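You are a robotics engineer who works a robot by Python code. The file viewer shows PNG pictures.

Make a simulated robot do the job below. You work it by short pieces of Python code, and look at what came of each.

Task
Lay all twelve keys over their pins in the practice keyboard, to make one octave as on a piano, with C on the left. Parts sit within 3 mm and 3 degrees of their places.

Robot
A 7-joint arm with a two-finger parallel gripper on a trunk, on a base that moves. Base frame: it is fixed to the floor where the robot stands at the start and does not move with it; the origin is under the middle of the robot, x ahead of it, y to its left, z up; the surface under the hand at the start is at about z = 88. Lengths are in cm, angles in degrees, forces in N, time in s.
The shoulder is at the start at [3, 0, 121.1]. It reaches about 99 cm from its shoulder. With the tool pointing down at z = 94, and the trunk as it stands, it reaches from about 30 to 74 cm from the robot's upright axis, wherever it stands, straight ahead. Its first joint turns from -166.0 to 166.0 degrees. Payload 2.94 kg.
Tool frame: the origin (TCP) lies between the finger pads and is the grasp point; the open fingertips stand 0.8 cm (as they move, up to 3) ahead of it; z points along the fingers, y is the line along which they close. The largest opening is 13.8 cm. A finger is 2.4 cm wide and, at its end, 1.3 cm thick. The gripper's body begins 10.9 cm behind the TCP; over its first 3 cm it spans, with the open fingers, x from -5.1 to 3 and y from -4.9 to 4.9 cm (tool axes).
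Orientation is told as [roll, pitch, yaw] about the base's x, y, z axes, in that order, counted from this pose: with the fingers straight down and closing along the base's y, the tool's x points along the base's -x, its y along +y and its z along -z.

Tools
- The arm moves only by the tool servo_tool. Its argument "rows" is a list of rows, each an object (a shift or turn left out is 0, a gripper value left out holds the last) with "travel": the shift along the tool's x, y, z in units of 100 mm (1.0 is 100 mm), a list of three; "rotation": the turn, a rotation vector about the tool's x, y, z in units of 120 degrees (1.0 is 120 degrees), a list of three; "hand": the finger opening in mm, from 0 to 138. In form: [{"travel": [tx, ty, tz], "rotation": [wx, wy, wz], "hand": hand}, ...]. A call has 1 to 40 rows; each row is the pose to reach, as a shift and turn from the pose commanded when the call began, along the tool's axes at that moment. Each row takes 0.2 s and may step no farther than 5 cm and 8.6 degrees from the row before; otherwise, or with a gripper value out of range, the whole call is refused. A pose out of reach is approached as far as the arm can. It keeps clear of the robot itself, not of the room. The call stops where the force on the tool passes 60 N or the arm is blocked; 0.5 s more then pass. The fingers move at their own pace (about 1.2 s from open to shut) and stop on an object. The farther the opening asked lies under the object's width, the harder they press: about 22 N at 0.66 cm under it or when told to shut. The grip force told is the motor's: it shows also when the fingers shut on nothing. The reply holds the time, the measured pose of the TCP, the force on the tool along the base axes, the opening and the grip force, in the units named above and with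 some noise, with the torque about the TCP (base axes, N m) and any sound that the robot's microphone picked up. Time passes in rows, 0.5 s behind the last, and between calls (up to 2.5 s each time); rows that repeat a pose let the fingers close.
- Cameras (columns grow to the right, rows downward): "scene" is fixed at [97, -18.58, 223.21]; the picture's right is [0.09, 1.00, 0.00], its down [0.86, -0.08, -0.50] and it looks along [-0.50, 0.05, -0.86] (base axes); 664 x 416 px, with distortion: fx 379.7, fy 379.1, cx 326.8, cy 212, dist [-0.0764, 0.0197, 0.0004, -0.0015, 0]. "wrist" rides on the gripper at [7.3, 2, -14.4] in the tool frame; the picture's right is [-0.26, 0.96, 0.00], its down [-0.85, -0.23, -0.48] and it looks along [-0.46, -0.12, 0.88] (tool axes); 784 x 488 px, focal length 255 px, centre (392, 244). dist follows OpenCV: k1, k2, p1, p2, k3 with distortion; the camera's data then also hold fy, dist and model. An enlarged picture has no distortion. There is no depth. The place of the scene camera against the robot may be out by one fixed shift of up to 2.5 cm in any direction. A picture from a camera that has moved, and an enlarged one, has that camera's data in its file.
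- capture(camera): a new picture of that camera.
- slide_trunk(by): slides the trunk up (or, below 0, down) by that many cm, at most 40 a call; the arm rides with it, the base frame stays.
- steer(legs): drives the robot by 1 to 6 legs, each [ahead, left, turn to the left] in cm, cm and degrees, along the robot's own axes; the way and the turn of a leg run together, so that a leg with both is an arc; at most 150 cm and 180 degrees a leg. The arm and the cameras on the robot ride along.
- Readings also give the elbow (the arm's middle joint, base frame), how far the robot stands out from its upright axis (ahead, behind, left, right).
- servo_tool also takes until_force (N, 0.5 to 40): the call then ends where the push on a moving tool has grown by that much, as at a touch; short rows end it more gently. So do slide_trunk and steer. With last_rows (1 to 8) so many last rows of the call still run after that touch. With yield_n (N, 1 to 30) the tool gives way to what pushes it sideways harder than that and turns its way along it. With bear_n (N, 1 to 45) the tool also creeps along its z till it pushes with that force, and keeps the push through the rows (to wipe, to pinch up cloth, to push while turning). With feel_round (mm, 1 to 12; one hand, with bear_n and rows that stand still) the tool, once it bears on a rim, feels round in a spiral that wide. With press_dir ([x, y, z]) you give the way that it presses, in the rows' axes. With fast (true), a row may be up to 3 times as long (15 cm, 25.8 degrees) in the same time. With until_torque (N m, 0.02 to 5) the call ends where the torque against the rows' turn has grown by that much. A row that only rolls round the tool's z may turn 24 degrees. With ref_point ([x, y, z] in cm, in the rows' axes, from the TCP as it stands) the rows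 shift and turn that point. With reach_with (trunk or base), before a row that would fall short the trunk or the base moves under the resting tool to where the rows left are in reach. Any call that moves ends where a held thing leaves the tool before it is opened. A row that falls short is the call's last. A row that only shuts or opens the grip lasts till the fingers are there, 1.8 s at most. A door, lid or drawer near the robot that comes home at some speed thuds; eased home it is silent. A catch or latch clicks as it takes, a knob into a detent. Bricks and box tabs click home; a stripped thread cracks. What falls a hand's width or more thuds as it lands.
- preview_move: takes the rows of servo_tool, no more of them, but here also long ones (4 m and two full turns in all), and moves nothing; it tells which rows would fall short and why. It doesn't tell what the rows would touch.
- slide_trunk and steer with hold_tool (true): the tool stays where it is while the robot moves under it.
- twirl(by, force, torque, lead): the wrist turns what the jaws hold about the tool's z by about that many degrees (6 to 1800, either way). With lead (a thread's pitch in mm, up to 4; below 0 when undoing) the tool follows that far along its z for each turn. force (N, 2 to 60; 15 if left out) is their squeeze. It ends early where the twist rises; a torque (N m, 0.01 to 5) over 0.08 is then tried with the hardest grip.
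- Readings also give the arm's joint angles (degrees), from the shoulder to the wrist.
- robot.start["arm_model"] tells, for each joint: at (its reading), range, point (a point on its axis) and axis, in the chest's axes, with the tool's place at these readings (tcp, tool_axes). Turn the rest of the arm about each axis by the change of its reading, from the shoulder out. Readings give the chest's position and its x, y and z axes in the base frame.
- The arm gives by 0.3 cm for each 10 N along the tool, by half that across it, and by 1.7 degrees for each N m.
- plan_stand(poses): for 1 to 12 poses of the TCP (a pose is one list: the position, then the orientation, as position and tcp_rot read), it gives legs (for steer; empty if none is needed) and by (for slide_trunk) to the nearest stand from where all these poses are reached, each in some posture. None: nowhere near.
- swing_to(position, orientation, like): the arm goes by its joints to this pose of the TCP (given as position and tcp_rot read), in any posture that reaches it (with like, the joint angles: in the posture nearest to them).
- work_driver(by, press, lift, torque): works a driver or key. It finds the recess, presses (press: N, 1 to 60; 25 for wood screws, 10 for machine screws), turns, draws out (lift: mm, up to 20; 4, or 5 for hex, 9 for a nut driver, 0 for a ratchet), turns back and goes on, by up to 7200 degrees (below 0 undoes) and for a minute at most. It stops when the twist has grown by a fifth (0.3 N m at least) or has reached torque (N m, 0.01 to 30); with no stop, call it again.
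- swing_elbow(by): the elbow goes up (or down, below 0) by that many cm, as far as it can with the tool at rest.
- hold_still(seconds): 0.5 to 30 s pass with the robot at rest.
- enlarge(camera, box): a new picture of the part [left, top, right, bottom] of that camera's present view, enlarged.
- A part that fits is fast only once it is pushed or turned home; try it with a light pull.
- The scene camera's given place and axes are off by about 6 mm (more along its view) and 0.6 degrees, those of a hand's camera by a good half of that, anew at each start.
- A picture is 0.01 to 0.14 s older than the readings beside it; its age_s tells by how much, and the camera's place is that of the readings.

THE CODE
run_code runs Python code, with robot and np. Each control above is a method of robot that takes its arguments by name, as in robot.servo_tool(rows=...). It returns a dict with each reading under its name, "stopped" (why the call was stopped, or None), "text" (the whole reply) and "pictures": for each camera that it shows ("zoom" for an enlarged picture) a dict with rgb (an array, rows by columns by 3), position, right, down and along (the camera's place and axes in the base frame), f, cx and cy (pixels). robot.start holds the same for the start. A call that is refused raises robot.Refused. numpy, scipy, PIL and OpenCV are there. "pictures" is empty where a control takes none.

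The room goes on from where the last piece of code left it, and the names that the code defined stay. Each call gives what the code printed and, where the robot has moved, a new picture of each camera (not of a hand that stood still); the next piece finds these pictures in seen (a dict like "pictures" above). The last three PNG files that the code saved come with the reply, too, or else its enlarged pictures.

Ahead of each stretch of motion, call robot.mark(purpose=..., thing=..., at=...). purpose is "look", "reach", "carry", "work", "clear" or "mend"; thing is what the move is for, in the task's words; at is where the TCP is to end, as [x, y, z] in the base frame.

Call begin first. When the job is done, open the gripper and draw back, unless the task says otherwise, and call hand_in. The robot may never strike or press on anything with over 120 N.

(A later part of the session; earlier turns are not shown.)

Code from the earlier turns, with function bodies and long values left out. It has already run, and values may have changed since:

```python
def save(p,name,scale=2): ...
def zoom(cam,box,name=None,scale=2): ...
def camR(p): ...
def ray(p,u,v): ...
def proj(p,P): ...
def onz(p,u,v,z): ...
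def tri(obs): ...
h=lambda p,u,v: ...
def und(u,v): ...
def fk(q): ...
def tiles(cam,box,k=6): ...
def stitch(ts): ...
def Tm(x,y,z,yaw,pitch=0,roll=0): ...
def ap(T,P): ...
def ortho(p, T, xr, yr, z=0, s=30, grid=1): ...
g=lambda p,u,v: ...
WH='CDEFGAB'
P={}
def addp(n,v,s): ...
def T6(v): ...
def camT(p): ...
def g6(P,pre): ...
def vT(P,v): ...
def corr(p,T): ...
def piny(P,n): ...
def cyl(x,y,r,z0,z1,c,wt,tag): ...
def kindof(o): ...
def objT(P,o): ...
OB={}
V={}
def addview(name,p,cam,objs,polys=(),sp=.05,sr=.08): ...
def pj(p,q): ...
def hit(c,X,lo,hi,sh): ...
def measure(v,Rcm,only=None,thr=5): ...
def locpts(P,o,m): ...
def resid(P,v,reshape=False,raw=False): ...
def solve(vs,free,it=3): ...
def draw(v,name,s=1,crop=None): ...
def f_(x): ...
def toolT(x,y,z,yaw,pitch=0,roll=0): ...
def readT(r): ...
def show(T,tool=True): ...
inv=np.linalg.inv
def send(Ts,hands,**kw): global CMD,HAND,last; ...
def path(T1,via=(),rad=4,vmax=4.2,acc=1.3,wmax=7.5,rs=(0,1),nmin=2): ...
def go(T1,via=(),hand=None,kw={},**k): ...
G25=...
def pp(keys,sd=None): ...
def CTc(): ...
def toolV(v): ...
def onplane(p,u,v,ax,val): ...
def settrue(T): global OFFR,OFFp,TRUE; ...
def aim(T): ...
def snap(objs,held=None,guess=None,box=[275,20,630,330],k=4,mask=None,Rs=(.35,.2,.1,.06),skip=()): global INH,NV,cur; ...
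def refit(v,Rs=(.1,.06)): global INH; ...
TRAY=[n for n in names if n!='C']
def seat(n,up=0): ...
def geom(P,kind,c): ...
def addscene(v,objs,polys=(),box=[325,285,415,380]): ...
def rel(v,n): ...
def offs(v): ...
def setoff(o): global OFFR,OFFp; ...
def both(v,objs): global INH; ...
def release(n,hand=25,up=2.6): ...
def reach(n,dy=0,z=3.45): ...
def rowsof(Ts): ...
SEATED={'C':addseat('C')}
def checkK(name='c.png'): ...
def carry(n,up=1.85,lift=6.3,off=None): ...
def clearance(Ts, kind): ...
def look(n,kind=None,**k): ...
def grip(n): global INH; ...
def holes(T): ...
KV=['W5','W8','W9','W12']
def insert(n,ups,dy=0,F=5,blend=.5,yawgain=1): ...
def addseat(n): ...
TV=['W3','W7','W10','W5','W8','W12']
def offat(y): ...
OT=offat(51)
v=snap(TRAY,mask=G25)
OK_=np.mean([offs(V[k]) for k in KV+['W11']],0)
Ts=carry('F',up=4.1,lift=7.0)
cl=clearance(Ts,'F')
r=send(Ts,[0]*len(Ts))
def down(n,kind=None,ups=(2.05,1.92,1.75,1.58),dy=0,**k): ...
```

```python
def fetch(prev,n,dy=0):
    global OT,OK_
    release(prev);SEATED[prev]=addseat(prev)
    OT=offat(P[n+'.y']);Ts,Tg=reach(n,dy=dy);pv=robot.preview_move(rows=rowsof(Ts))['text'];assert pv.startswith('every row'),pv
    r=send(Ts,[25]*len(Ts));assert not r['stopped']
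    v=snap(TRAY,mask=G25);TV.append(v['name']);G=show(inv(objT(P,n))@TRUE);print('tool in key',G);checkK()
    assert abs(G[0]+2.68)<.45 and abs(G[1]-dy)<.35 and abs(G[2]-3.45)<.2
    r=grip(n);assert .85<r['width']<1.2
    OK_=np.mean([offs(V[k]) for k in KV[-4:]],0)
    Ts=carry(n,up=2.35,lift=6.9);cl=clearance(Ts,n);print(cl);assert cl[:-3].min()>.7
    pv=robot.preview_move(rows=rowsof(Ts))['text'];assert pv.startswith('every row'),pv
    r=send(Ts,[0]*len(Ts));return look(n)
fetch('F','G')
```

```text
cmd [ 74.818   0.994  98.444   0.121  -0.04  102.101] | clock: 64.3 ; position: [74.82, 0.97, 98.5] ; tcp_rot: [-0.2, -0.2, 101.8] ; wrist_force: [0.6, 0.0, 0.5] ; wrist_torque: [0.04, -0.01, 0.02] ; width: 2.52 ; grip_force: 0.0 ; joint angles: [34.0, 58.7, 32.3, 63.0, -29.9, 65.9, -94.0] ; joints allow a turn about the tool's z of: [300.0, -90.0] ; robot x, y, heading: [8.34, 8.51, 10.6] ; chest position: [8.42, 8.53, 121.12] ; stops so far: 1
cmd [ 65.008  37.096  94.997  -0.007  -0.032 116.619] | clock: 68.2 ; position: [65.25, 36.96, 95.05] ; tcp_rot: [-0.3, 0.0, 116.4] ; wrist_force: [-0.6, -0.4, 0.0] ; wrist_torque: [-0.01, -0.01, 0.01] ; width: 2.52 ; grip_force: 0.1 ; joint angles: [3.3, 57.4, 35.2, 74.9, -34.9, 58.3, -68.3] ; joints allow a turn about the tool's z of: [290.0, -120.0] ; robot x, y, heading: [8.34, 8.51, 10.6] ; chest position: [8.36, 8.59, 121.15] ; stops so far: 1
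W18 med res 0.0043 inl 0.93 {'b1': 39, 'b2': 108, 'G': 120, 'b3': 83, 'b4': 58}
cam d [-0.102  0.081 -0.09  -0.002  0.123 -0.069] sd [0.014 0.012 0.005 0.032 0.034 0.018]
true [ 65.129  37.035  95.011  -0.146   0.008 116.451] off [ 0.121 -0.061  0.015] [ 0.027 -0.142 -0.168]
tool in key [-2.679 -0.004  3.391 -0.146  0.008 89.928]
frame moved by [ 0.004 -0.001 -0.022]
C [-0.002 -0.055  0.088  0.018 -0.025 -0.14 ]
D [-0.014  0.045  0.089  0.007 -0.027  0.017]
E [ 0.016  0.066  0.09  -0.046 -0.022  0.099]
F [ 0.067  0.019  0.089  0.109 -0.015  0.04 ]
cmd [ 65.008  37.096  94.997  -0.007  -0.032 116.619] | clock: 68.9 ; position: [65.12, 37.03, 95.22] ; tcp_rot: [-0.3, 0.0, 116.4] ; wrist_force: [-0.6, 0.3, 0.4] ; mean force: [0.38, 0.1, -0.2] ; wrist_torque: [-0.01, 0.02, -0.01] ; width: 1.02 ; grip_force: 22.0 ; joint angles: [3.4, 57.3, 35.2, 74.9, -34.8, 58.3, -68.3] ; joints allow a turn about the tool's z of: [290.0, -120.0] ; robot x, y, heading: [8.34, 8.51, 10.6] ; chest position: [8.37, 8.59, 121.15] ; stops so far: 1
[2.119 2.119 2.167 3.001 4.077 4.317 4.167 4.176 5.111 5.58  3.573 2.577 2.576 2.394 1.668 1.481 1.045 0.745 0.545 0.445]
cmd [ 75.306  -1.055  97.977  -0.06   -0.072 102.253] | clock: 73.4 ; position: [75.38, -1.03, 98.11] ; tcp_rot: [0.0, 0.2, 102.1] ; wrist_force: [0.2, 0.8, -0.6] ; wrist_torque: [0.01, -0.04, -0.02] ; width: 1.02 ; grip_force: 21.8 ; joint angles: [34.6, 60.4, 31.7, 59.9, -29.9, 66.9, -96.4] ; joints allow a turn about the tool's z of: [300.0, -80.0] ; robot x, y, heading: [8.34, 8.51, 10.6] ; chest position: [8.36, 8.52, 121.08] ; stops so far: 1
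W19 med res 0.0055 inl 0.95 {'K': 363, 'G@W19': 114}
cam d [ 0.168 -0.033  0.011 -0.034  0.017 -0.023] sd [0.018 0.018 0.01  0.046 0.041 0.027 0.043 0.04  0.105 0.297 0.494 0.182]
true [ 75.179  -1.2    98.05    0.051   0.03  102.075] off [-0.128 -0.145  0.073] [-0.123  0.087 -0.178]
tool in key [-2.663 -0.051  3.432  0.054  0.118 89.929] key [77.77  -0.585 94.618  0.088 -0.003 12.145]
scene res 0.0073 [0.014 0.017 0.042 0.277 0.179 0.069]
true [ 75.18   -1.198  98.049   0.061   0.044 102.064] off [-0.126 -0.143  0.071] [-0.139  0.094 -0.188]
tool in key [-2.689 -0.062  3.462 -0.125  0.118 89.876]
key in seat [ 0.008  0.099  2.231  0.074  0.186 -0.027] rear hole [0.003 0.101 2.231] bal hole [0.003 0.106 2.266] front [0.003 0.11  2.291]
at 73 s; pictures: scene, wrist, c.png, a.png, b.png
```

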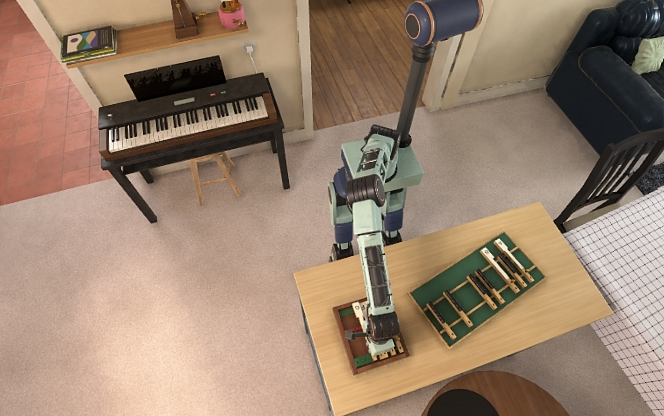

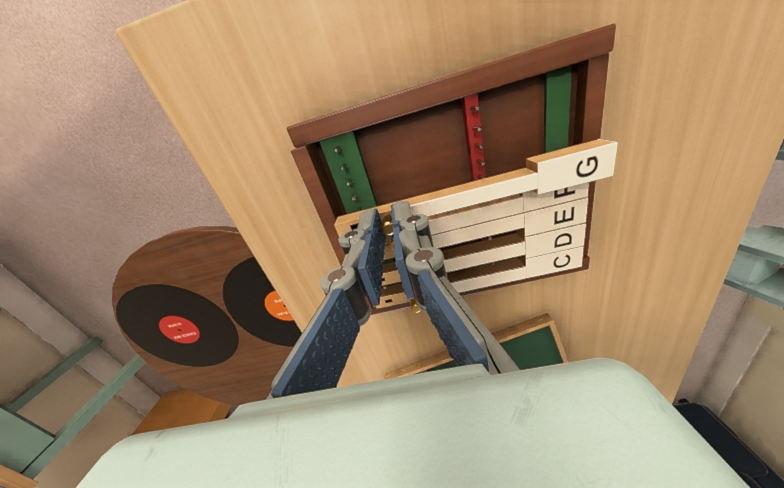

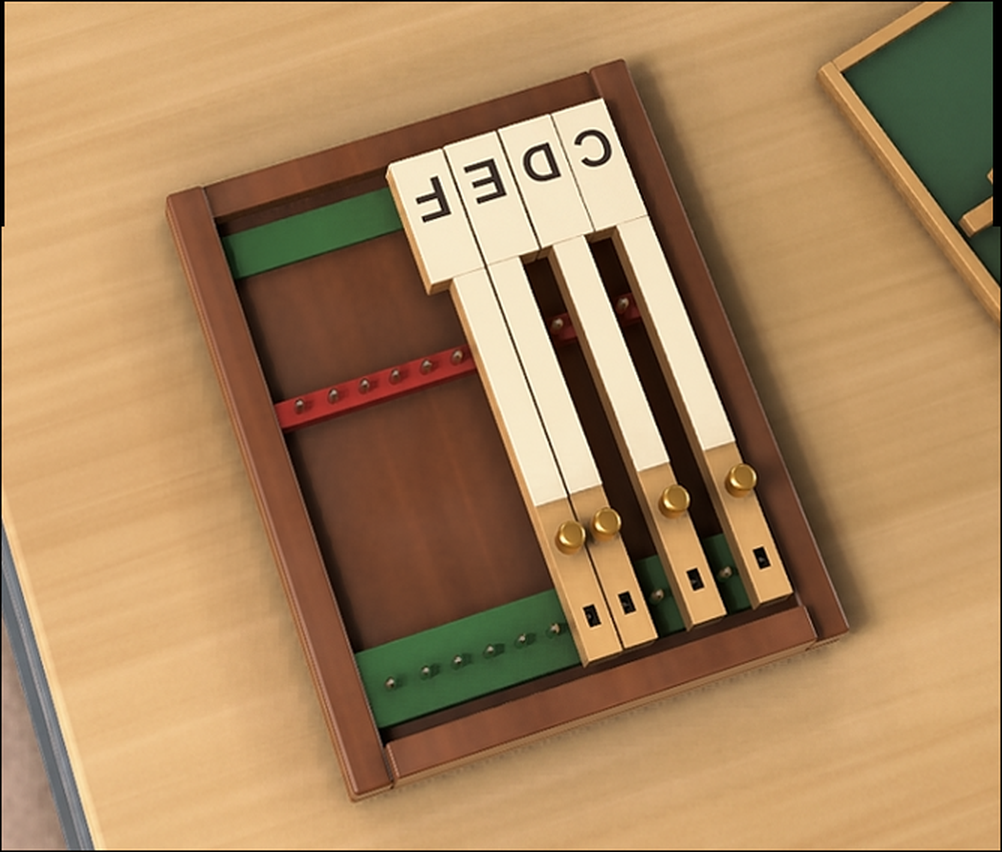

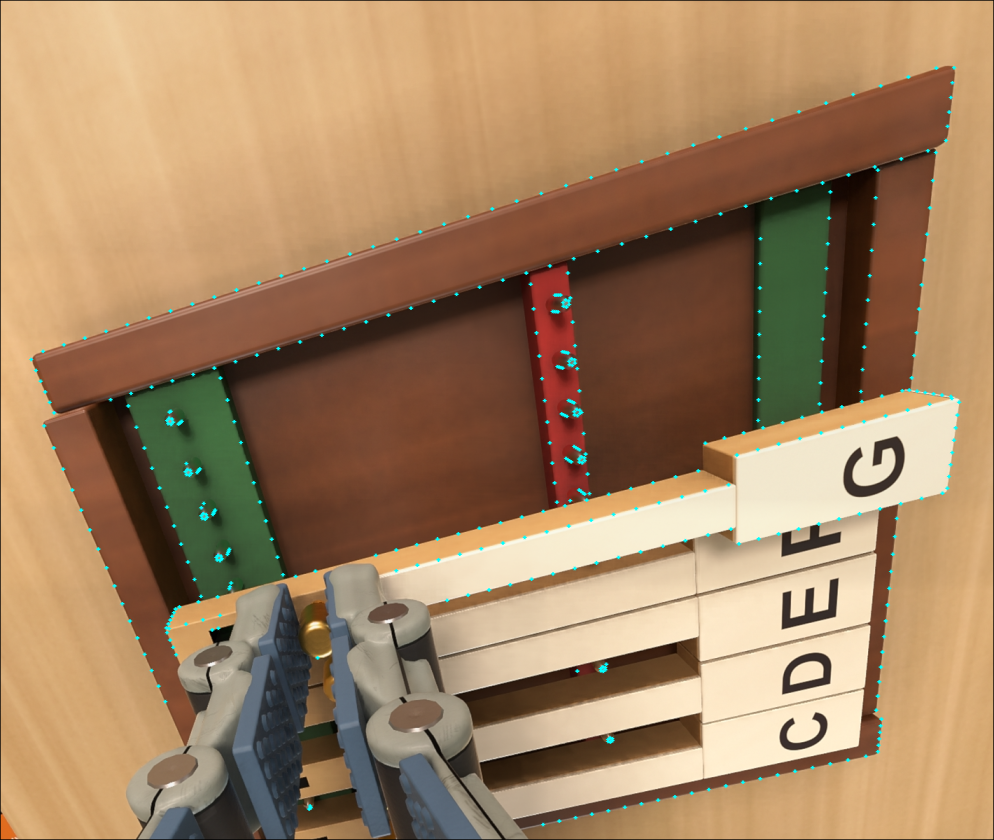

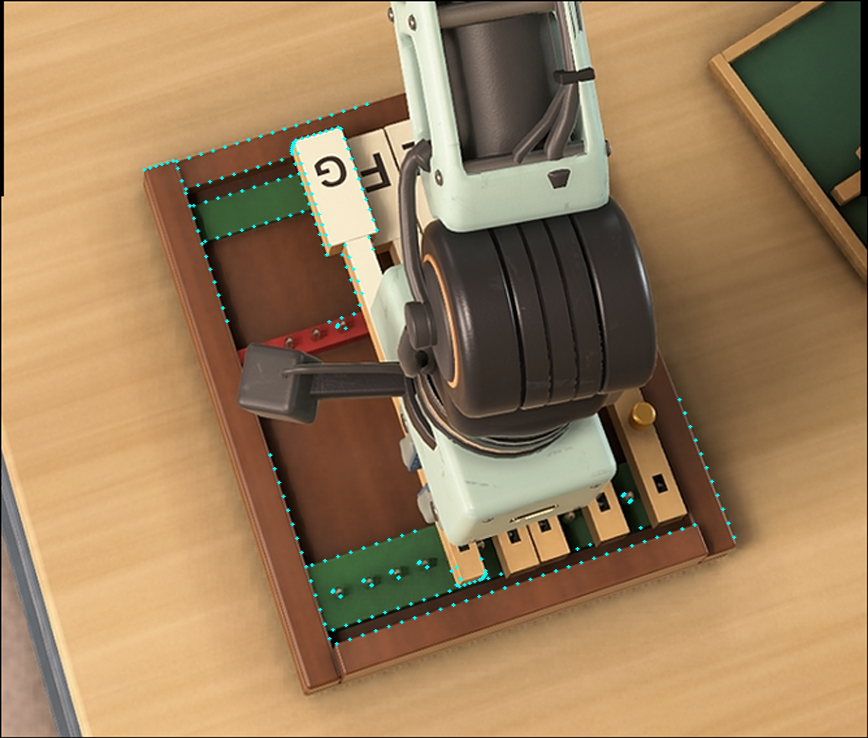

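```python
down('G',ups=(2.12,1.98,1.8,1.6),dy=-.02)
```

```text
cmd [ 75.335  -1.158  97.294  -0.06   -0.072 102.253] | clock: 74.5 ; position: [75.35, -1.41, 97.21] ; tcp_rot: [0.0, 0.2, 102.1] ; wrist_force: [-0.1, 0.0, -1.1] ; wrist_torque: [0.04, -0.06, 0.0] ; width: 1.02 ; grip_force: 21.7 ; joint angles: [34.6, 61.2, 31.5, 59.7, -30.1, 66.4, -96.5] ; joints allow a turn about the tool's z of: [300.0, -80.0] ; robot x, y, heading: [8.34, 8.51, 10.6] ; chest position: [8.37, 8.53, 121.08] ; stops so far: 1
W20 med res 0.0050 inl 0.96 {'K': 349, 'G@W20': 114}
cam d [ 0.148 -0.04  -0.07   0.025 -0.008 -0.018] sd [0.017 0.017 0.01  0.044 0.039 0.026 0.043 0.039 0.105 0.296 0.494 0.181]
true [ 75.269  -1.343  97.295   0.075   0.054 102.097] off [-0.066 -0.185  0.   ] [-0.152  0.105 -0.156]
tool in key [-2.67  -0.055  3.44   0.023  0.116 89.906] key [77.864 -0.723 93.853  0.062  0.052 12.191]
scene res 0.0071 [0.014 0.017 0.043 0.278 0.183 0.07 ]
true [ 75.27   -1.342  97.294   0.081   0.062 102.088] off [-0.065 -0.184 -0.001] [-0.16   0.109 -0.164]
tool in key [-2.679 -0.058  3.45  -0.035  0.119 89.894]
key in seat [ 0.059 -0.065  1.492  0.058  0.116 -0.021] rear hole [ 0.056 -0.063  1.492] bal hole [ 0.056 -0.059  1.514] front [ 0.056 -0.056  1.53 ]
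cmd [ 75.29   -1.131  95.806  -0.06   -0.072 102.253] | clock: 76.3 ; position: [75.23, -1.34, 95.73] ; tcp_rot: [0.0, 0.2, 102.1] ; wrist_force: [-0.5, -0.5, -0.3] ; wrist_torque: [0.03, -0.02, 0.01] ; width: 1.02 ; grip_force: 21.9 ; joint angles: [34.5, 62.1, 31.0, 60.3, -30.4, 64.8, -96.2] ; joints allow a turn about the tool's z of: [300.0, -80.0] ; robot x, y, heading: [8.35, 8.51, 10.6] ; chest position: [8.37, 8.53, 121.08] ; stops so far: 1
W21 med res 0.0054 inl 0.97 {'K': 332, 'G@W21': 113}
cam d [ 0.086 -0.039 -0.081 -0.001 -0.055  0.054] sd [0.016 0.018 0.01  0.052 0.038 0.026 0.042 0.039 0.104 0.295 0.489 0.179]
true [ 75.167  -1.309  95.865   0.105   0.123 102.1  ] off [-0.123 -0.178  0.059] [-0.225  0.12  -0.153]
tool in key [-2.688 -0.056  3.454 -0.028  0.245 89.819] key [77.772 -0.678 92.405  0.123  0.132 12.281]
scene res 0.0073 [0.016 0.018 0.048 0.28  0.206 0.076]
true [ 75.168  -1.308  95.865   0.107   0.126 102.092] off [-0.122 -0.177  0.059] [-0.229  0.121 -0.16 ]
tool in key [-2.673 -0.048  3.439  0.068  0.283 89.86 ]
key in seat [-0.035 -0.013  0.077  0.157  0.039  0.017] rear hole [-0.036 -0.008  0.077] bal hole [-0.036 -0.012  0.084] front [-0.036 -0.014  0.09 ]
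at 76 s; pictures: scene, wrist, a.png, b.png
```

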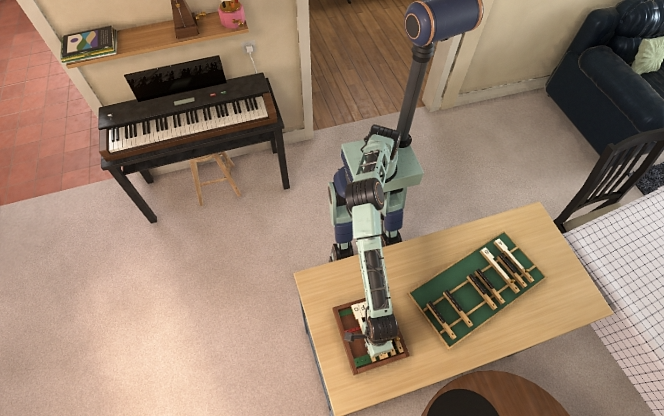

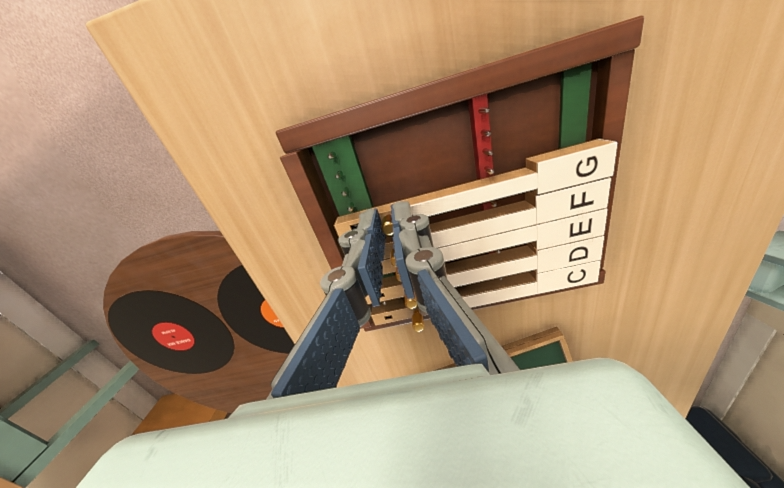

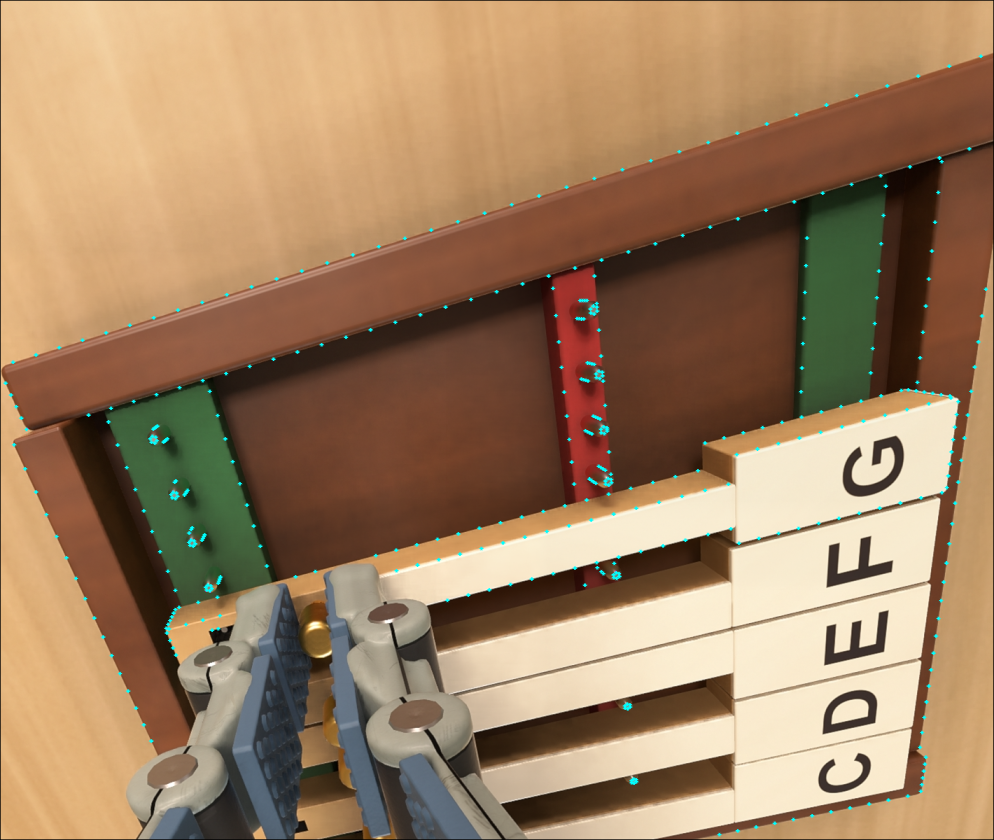

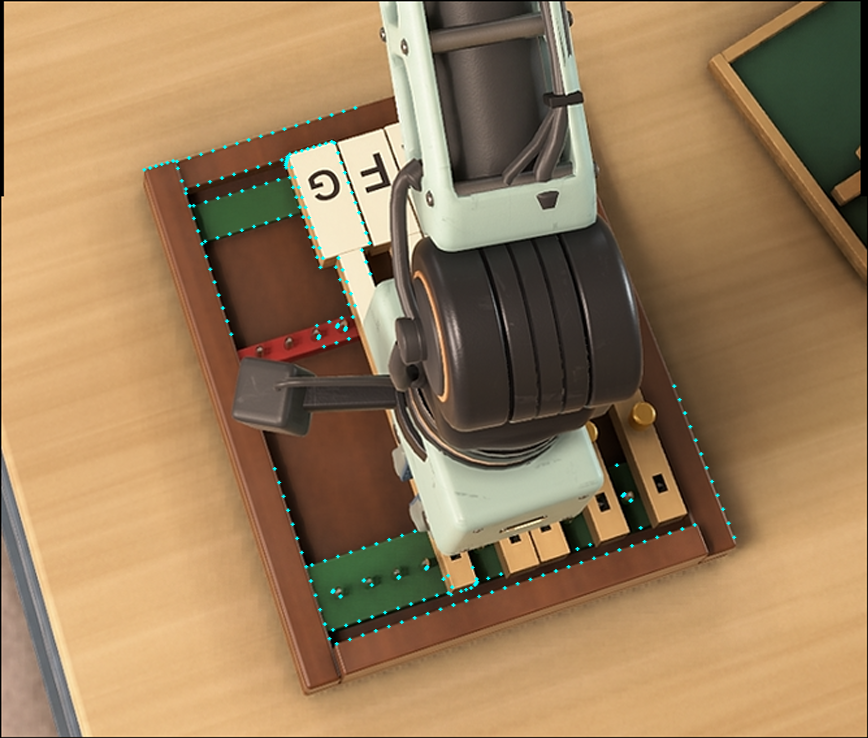

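```python
fetch('G','A')
```

```text
cmd [ 75.29   -1.131  98.406  -0.06   -0.072 102.253] | clock: 78.2 ; position: [75.17, -1.34, 98.58] ; tcp_rot: [-0.2, 0.0, 102.0] ; wrist_force: [-0.2, 0.5, 0.6] ; wrist_torque: [0.01, 0.04, -0.03] ; width: 2.52 ; grip_force: 0.0 ; joint angles: [35.0, 59.9, 31.7, 60.2, -29.4, 67.1, -96.8] ; joints allow a turn about the tool's z of: [300.0, -80.0] ; robot x, y, heading: [8.34, 8.51, 10.6] ; chest position: [8.36, 8.53, 121.08] ; stops so far: 1
cmd [ 52.617  61.403  95.055   0.011  -0.033 116.635] | clock: 83.3 ; position: [52.8, 61.15, 95.09] ; tcp_rot: [-0.2, -0.1, 116.2] ; wrist_force: [-0.2, 0.3, 0.5] ; wrist_torque: [0.01, 0.02, 0.0] ; width: 2.52 ; grip_force: 0.1 ; joint angles: [-26.1, 66.9, 35.3, 53.4, -34.9, 68.2, -49.5] ; joints allow a turn about the tool's z of: [250.0, -130.0] ; robot x, y, heading: [8.34, 8.51, 10.6] ; chest position: [8.37, 8.53, 121.09] ; stops so far: 1
W22 med res 0.0045 inl 0.96 {'B': 114, 'b5': 108, 'A': 118}
cam d [-0.152  0.014  0.019 -0.011  0.065  0.025] sd [0.018 0.02  0.011 0.066 0.045 0.024]
true [ 52.8    61.231  95.126  -0.088  -0.107 116.241] off [ 0.183 -0.172  0.071] [ 0.11  -0.055 -0.394]
tool in key [-2.899 -0.113  3.506 -0.088 -0.107 89.711]
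frame moved by [ 0.005  0.003 -0.018]
C [-0.004 -0.058  0.088  0.019 -0.025 -0.142]
D [-0.016  0.042  0.089  0.001 -0.026  0.011]
E [ 0.015  0.062  0.09  -0.047 -0.021  0.079]
F [ 0.064  0.02   0.09   0.043 -0.012  0.091]
G [-0.04   0.027  0.089  0.052 -0.019  0.077]
cmd [ 52.813  61.5    95.055   0.011  -0.033 116.635] | clock: 84.1 ; position: [52.91, 61.37, 95.13] ; tcp_rot: [0.0, -0.1, 116.6] ; wrist_force: [0.0, 0.1, 0.5] ; wrist_torque: [-0.03, 0.01, -0.02] ; width: 1.06 ; grip_force: 22.1 ; joint angles: [-26.3, 67.3, 35.4, 52.3, -35.0, 68.8, -50.3] ; joints allow a turn about the tool's z of: [250.0, -130.0] ; robot x, y, heading: [8.34, 8.51, 10.6] ; chest position: [8.37, 8.53, 121.09] ; stops so far: 1
[2.435 2.435 2.479 3.138 3.458 3.332 3.67  4.112 4.111 4.115 5.037 4.109 4.109 4.108 4.108 4.218 5.984 4.609 2.54  2.52  2.519 2.37  1.628 1.362 1.059 0.759
 0.559 0.459]
cmd [ 75.855  -3.687  98.109  -0.015  -0.166 102.048] | clock: 89.9 ; position: [75.84, -3.8, 98.17] ; tcp_rot: [0.0, 0.1, 101.7] ; wrist_force: [0.2, -0.2, 0.0] ; wrist_torque: [0.01, -0.04, 0.01] ; width: 1.06 ; grip_force: 22.2 ; joint angles: [36.0, 61.8, 31.4, 56.8, -29.7, 68.1, -99.2] ; joints allow a turn about the tool's z of: [300.0, -80.0] ; robot x, y, heading: [8.34, 8.51, 10.6] ; chest position: [8.4, 8.6, 121.18] ; stops so far: 1
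W23 med res 0.0045 inl 0.95 {'K': 227, 'A@W23': 114}
cam d [ 0.033 -0.094 -0.042 -0.003  0.082 -0.095] sd [0.022 0.022 0.013 0.055 0.048 0.032 0.044 0.041 0.108 0.299 0.504 0.188]
true [ 75.626  -3.794  98.205  -0.223   0.113 101.809] off [-0.229 -0.107  0.096] [-0.231 -0.262 -0.238]
tool in key [-2.663 -0.068  3.495  0.235 -0.    90.17 ] key [78.249 -3.192 94.731 -0.112 -0.458 11.641]
scene res 0.0076 [0.014 0.017 0.043 0.28  0.182 0.07 ]
true [ 75.628  -3.793  98.204  -0.213   0.116 101.803] off [-0.227 -0.106  0.094] [-0.235 -0.253 -0.245]
tool in key [-2.678 -0.074  3.511  0.139 -0.012 90.14 ]
key in seat [-0.082  0.023  2.363 -0.127 -0.353 -0.552] rear hole [-0.072  0.019  2.363] bal hole [-0.071  0.122  2.297] front [-0.071  0.198  2.249]
at 90 s; pictures: scene, wrist, c.png, a.png, b.png
```

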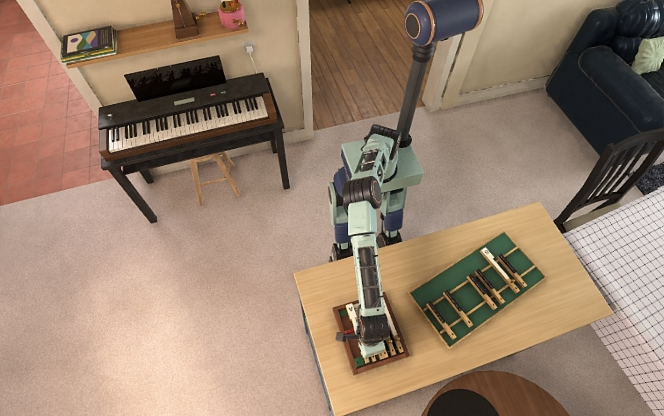

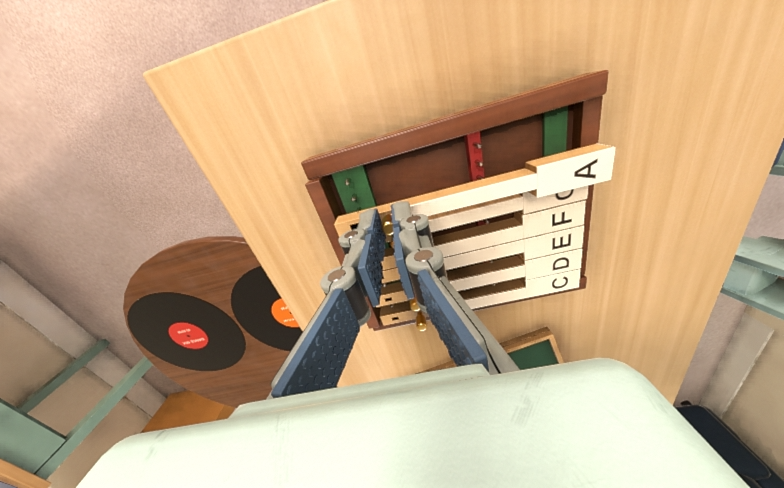

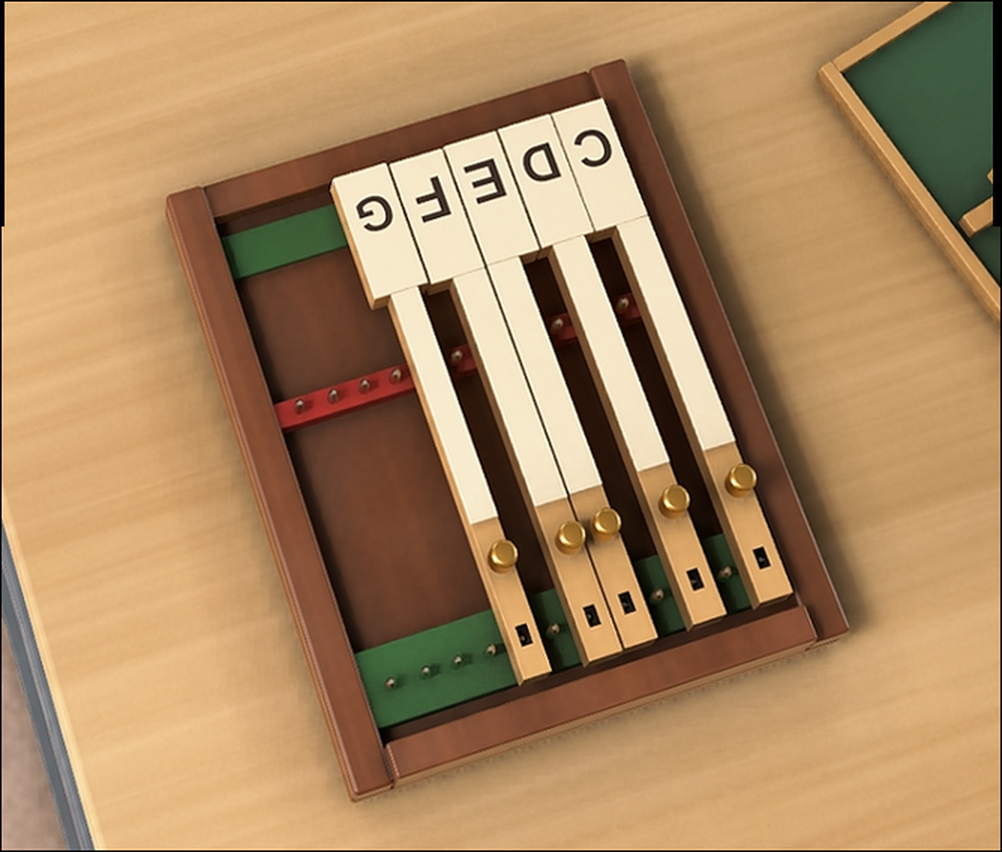

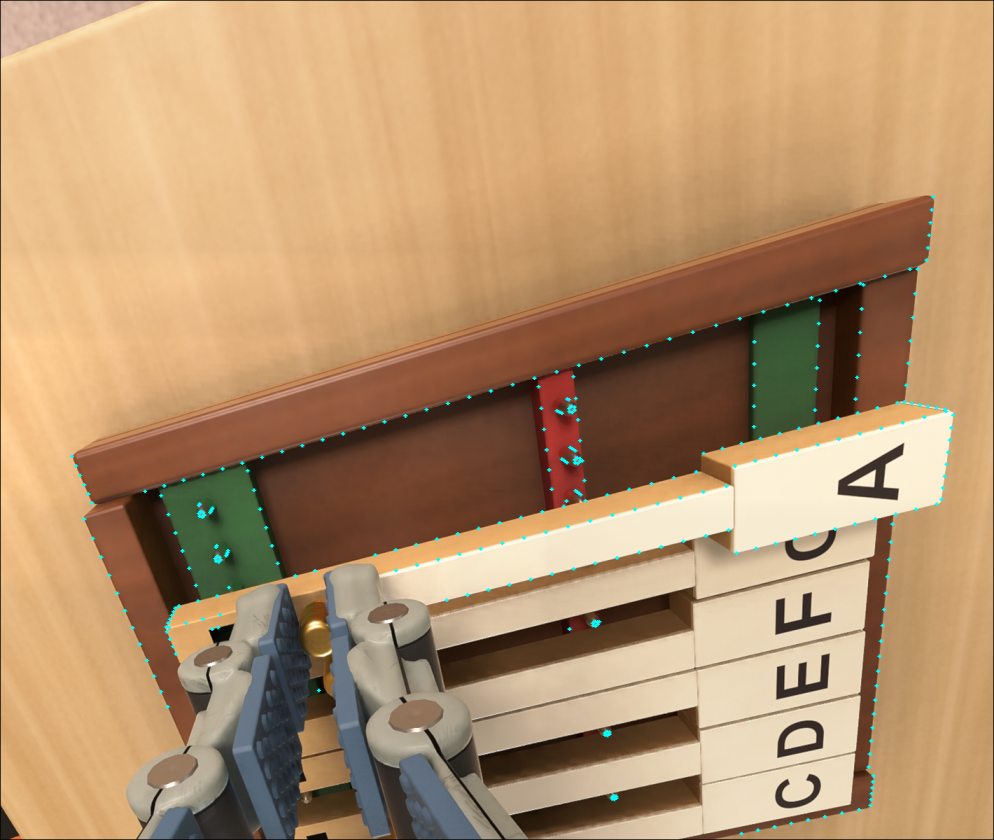

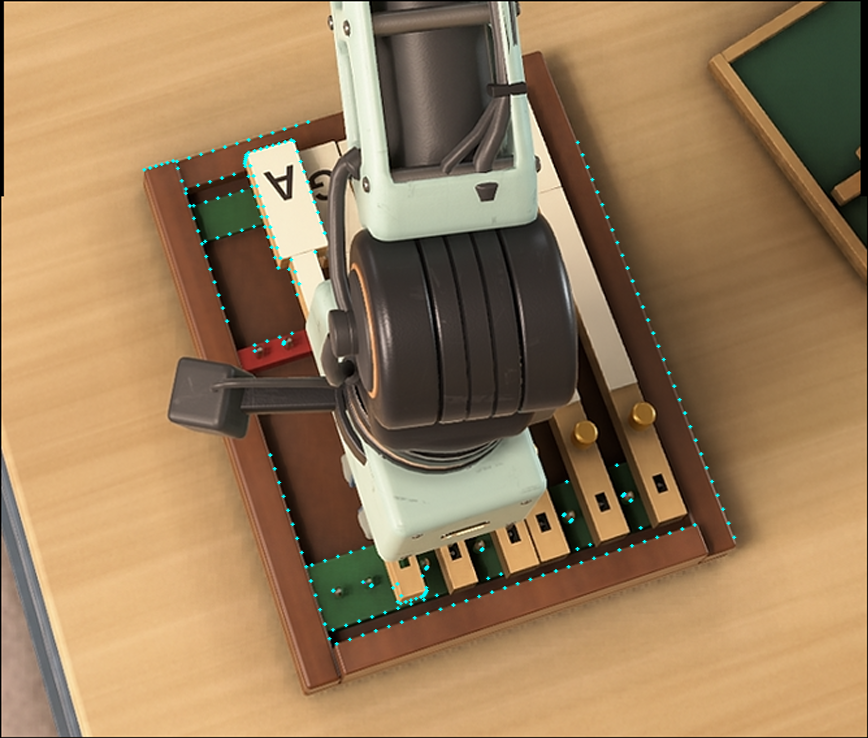

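```python
r=insert('A',(2.25,2.15,2.07),dy=-.02);look('A')
```

```text
cmd [ 75.889  -3.698  97.853  -0.017  -0.168 102.599] | clock: 90.8 ; position: [75.89, -3.79, 97.91] ; tcp_rot: [0.0, 0.0, 102.7] ; wrist_force: [0.1, 0.5, 0.1] ; wrist_torque: [0.02, -0.06, 0.02] ; width: 1.06 ; grip_force: 22.1 ; joint angles: [35.8, 62.4, 31.5, 55.9, -29.8, 68.5, -100.2] ; joints allow a turn about the tool's z of: [300.0, -80.0] ; robot x, y, heading: [8.35, 8.51, 10.6] ; chest position: [8.4, 8.6, 121.18] ; stops so far: 1
W24 med res 0.0043 inl 0.94 {'K': 217, 'A@W24': 114}
cam d [ 0.093  0.005 -0.065  0.026 -0.029 -0.013] sd [0.021 0.023 0.014 0.058 0.048 0.033 0.043 0.041 0.109 0.299 0.504 0.188]
true [ 75.742  -3.82   97.922   0.017  -0.018 102.669] off [-0.147 -0.122  0.069] [-0.154  0.001  0.07 ]
tool in key [-2.665 -0.068  3.498  0.231  0.008 90.166] key [78.341 -3.173 94.434  0.027 -0.214 12.503]
scene res 0.0082 [0.014 0.017 0.044 0.28  0.183 0.071]
true [ 75.744  -3.82   97.921   0.024  -0.018 102.663] off [-0.145 -0.122  0.068] [-0.155  0.008  0.064]
tool in key [-2.671 -0.069  3.504  0.193  0.016 90.158]
key in seat [ 0.007  0.017  2.078  0.035 -0.168  0.29 ] rear hole [0.012 0.018 2.078] bal hole [ 0.012 -0.036  2.047] front [ 0.012 -0.076  2.024]
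at 91 s; pictures: scene, wrist, a.png, b.png
```

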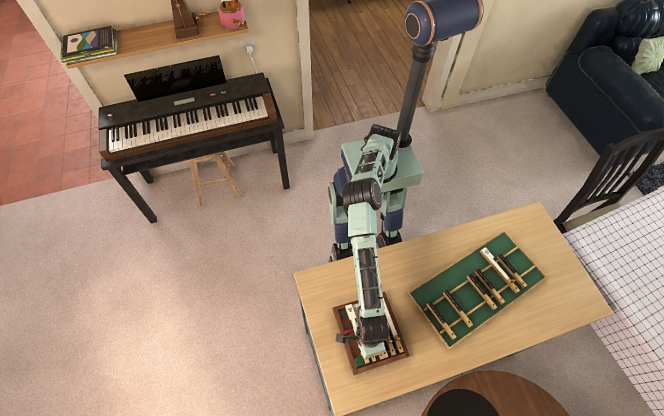

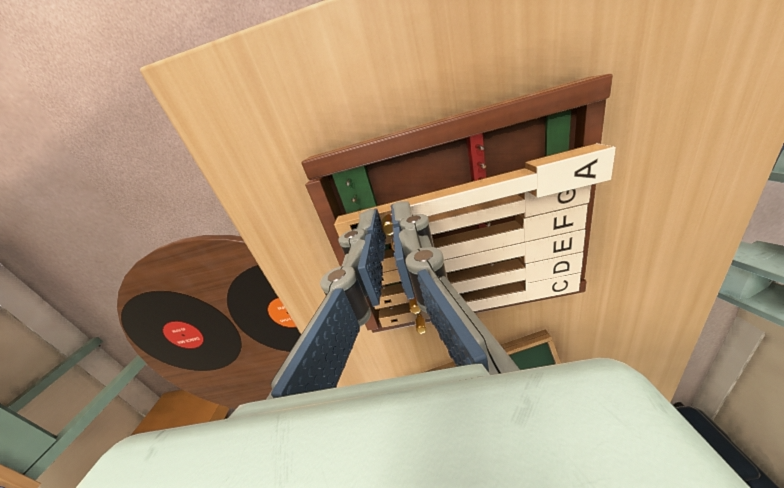

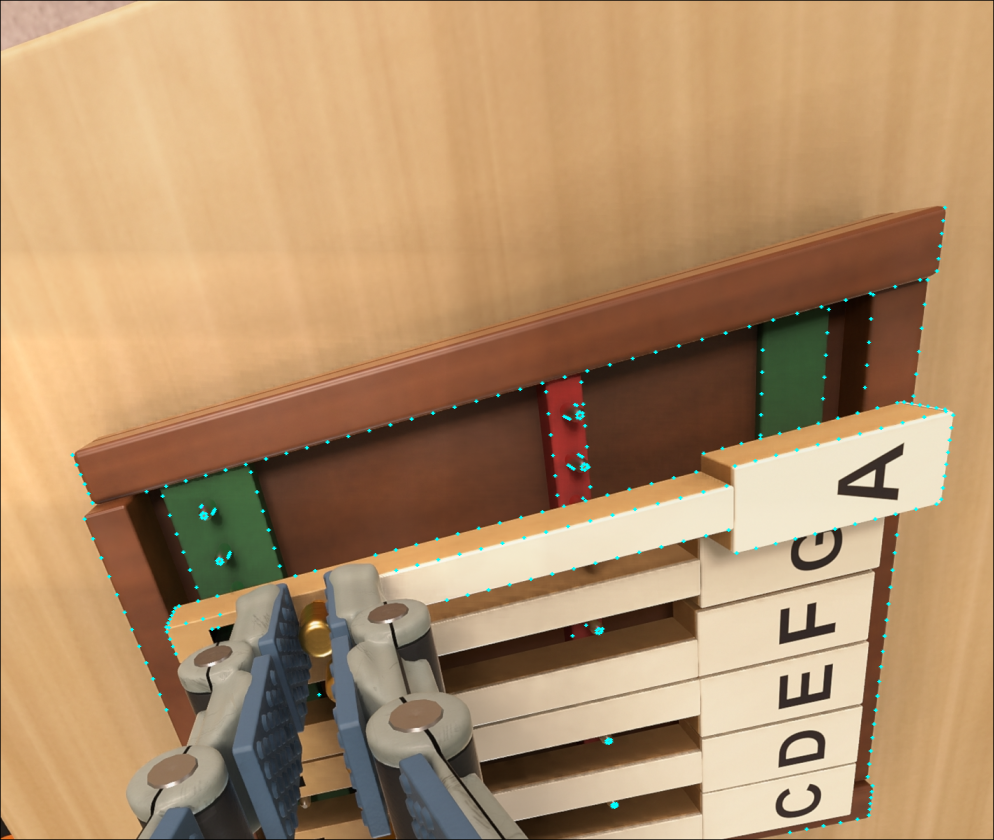

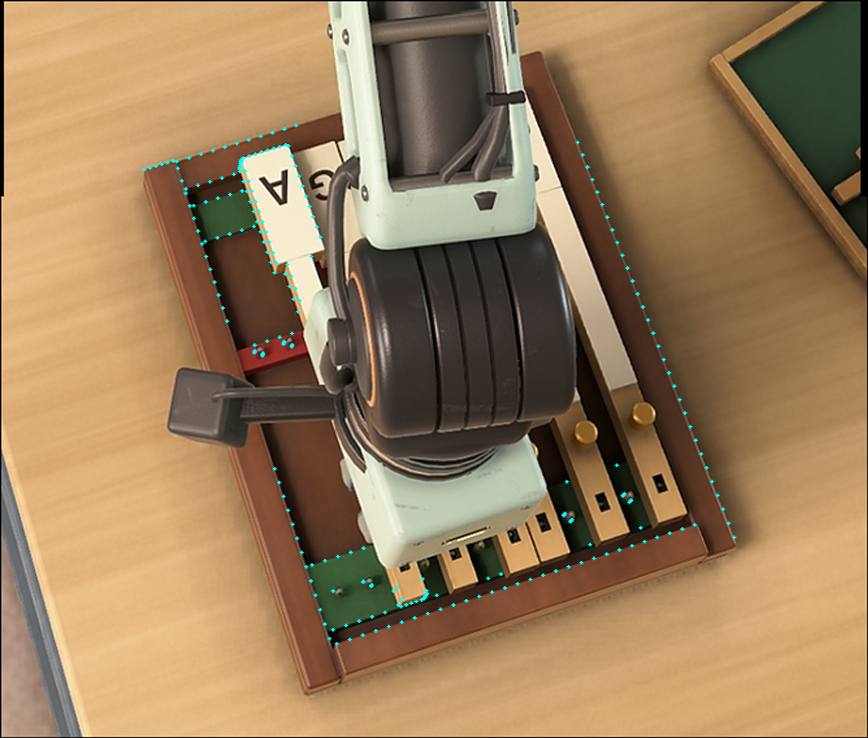

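```python
KV.append(cur['name'])
r=insert('A',(1.92,1.72,1.5,1.27,1.0,.7,.42,.2,.06),dy=0,blend=0,yawgain=.5);look('A')
```

```text
cmd [ 75.876  -3.694  95.855  -0.017  -0.168 102.454] | clock: 93.0 ; position: [75.74, -3.76, 96.05] ; tcp_rot: [0.0, 0.0, 102.6] ; wrist_force: [0.0, 0.3, -0.4] ; wrist_torque: [0.0, -0.02, 0.02] ; width: 1.06 ; grip_force: 21.5 ; joint angles: [35.7, 63.9, 30.9, 56.3, -30.2, 66.6, -99.9] ; joints allow a turn about the tool's z of: [300.0, -80.0] ; robot x, y, heading: [8.35, 8.51, 10.6] ; chest position: [8.4, 8.6, 121.18] ; stops so far: 1
W25 med res 0.0047 inl 0.96 {'K': 206, 'A@W25': 114}
cam d [ 0.26  -0.032 -0.036  0.042  0.036  0.009] sd [0.018 0.024 0.013 0.068 0.045 0.036 0.043 0.042 0.11  0.302 0.507 0.189]
true [ 75.72   -3.846  95.952   0.037  -0.044 102.652] off [-0.156 -0.152  0.097] [-0.133  0.026  0.198]
tool in key [-2.671 -0.065  3.496  0.222  0.119 90.335] key [78.324 -3.201 92.465  0.164 -0.184 12.317]
scene res 0.0083 [0.017 0.019 0.049 0.283 0.211 0.078]
true [ 75.72   -3.847  95.952   0.039  -0.051 102.644] off [-0.156 -0.152  0.097] [-0.126  0.029  0.19 ]
tool in key [-2.663 -0.06   3.487  0.277  0.145 90.359]
key in seat [-0.025 -0.014  0.13   0.198 -0.237  0.07 ] rear hole [-0.018 -0.008  0.13 ] bal hole [-0.018 -0.021  0.086] front [-0.018 -0.031  0.053]
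at 93 s; pictures: scene, wrist, a.png, b.png
```

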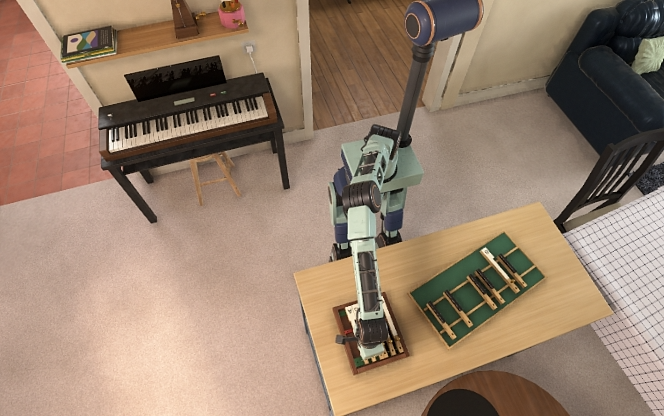

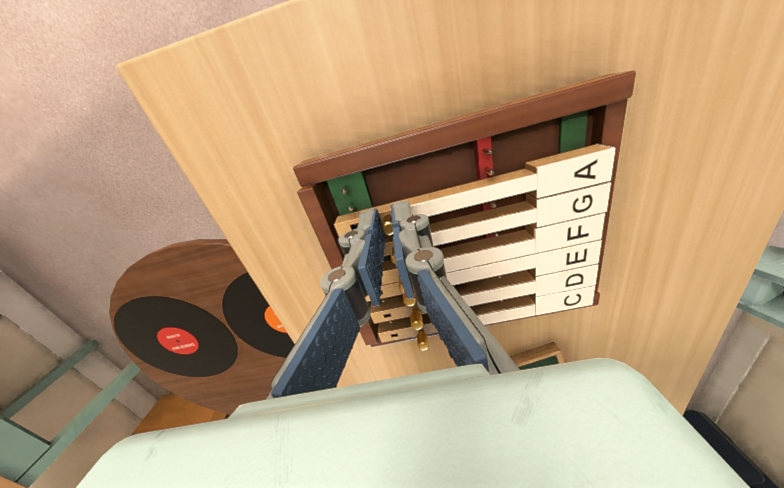

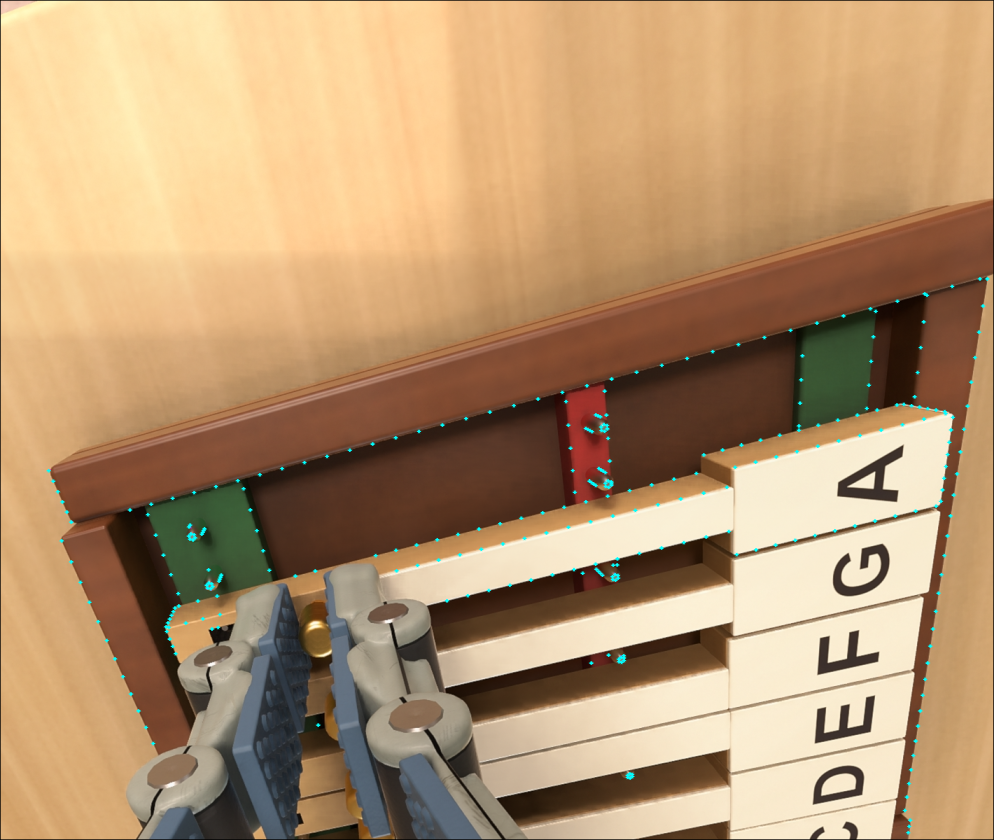

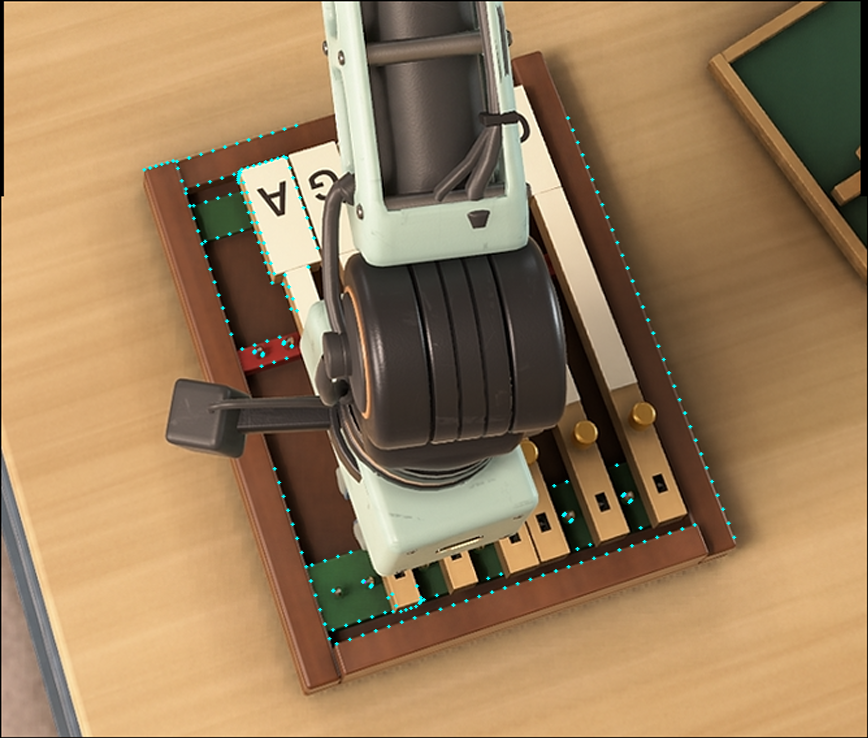

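```python
def look(n,kind=None,**k):
    objs=['K']+list(SEATED.values())
    v=snap(objs,kind or n,**dict(dict(box=[285,70,640,370],skip=list(SEATED.values())),**k));both(v,objs);T=rel(v,n);draw(v,'a.png',.7);draw(v['scene'],'b.png',1.3);return T
fetch('A','B')
```

```text
cmd [ 75.876  -3.694  98.455  -0.017  -0.168 102.454] | clock: 94.7 ; position: [75.78, -3.83, 98.52] ; tcp_rot: [-0.1, -0.1, 102.0] ; wrist_force: [1.1, -0.1, -0.1] ; wrist_torque: [-0.01, -0.03, -0.01] ; width: 2.52 ; grip_force: 0.1 ; joint angles: [35.8, 61.8, 31.2, 55.9, -29.3, 68.9, -99.8] ; joints allow a turn about the tool's z of: [300.0, -80.0] ; robot x, y, heading: [8.34, 8.51, 10.6] ; chest position: [8.39, 8.6, 121.18] ; stops so far: 1
cmd [ 56.187  54.506  95.028   0.021  -0.021 116.729] | clock: 99.7 ; position: [56.34, 54.27, 95.19] ; tcp_rot: [0.1, -0.1, 116.3] ; wrist_force: [0.6, 0.2, 0.0] ; wrist_torque: [0.01, 0.04, 0.01] ; width: 2.52 ; grip_force: 0.1 ; joint angles: [-16.9, 62.2, 35.3, 64.0, -34.7, 63.7, -53.4] ; joints allow a turn about the tool's z of: [260.0, -130.0] ; robot x, y, heading: [8.34, 8.51, 10.6] ; chest position: [8.35, 8.43, 121.05] ; stops so far: 1
W26 med res 0.0063 inl 0.93 {'b3': 43, 'b4': 86, 'B': 122, 'b5': 55}
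cam d [-0.077  0.029 -0.048  0.048  0.063  0.043] sd [0.018 0.02  0.009 0.064 0.042 0.026]
true [ 56.408  54.259  95.158   0.178  -0.073 116.367] off [ 0.222 -0.248  0.131] [-0.024  0.164 -0.362]
tool in key [-2.787 -0.175  3.538  0.178 -0.073 89.775]
frame moved by [ 0.005  0.01  -0.003]
C [-0.003 -0.064  0.088  0.018 -0.025 -0.157]
D [-0.016  0.036  0.089  0.001 -0.026 -0.004]
E [ 0.014  0.056  0.09  -0.048 -0.021  0.064]
F [ 0.064  0.013  0.09   0.038 -0.008  0.077]
G [-0.042  0.021  0.089  0.006 -0.019  0.068]
A [-0.035 -0.033  0.089  0.036 -0.018 -0.104]
cmd [ 56.187  54.506  95.028   0.021  -0.021 116.729] | clock: 100.5 ; position: [56.34, 54.28, 95.18] ; tcp_rot: [0.2, -0.1, 116.8] ; wrist_force: [0.0, -0.4, 0.1] ; mean force: [0.12, 0.15, -0.11] ; wrist_torque: [0.02, 0.0, 0.02] ; width: 1.01 ; grip_force: 21.7 ; joint angles: [-16.9, 62.2, 35.4, 64.1, -34.8, 63.7, -53.8] ; joints allow a turn about the tool's z of: [260.0, -130.0] ; robot x, y, heading: [8.34, 8.51, 10.6] ; chest position: [8.35, 8.43, 121.05] ; stops so far: 1
[1.475 1.475 1.53  3.194 4.166 4.03  4.033 4.035 4.919 4.043 4.043 4.056 4.047 4.097 5.691 4.907 2.578 2.46  2.459 2.458 2.307 1.576 1.309 1.077 0.777 0.577
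 0.477]
cmd [ 76.435  -6.389  98.158   0.245  -0.196 102.039] | clock: 106.2 ; position: [76.4, -6.4, 98.13] ; tcp_rot: [0.1, -0.3, 102.2] ; wrist_force: [0.4, 0.2, -1.3] ; wrist_torque: [0.01, 0.0, 0.0] ; width: 1.01 ; grip_force: 21.5 ; joint angles: [37.0, 64.7, 32.0, 50.5, -30.1, 71.5, -103.1] ; joints allow a turn about the tool's z of: [300.0, -70.0] ; robot x, y, heading: [8.34, 8.51, 10.6] ; chest position: [8.36, 8.43, 121.03] ; stops so far: 1
W27 med res 0.0050 inl 0.94 {'K': 162, 'B@W27': 115}
cam d [ 0.19   0.066 -0.011 -0.039  0.045 -0.033] sd [0.024 0.024 0.015 0.05  0.05  0.034 0.044 0.042 0.11  0.307 0.503 0.191]
true [ 76.254  -6.498  98.179   0.143  -0.329 102.196] off [-0.181 -0.11   0.021] [ 0.151 -0.072  0.157]
tool in key [-2.656 -0.166  3.518  0.258 -0.106 90.293] key [78.823 -5.773 94.667  0.223 -0.114 11.902]
scene res 0.0079 [0.014 0.018 0.046 0.29  0.191 0.072]
true [ 76.257  -6.5    98.177   0.152  -0.338 102.193] off [-0.178 -0.111  0.019] [ 0.158 -0.061  0.153]
tool in key [-2.658 -0.165  3.518  0.252 -0.113 90.301]
key in seat [-0.074  0.066  2.318  0.225 -0.099 -0.325] rear hole [-0.071  0.072  2.318] bal hole [-0.071  0.132  2.299] front [-0.071  0.177  2.286]
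at 106 s; pictures: scene, wrist, c.png, a.png, b.png
```

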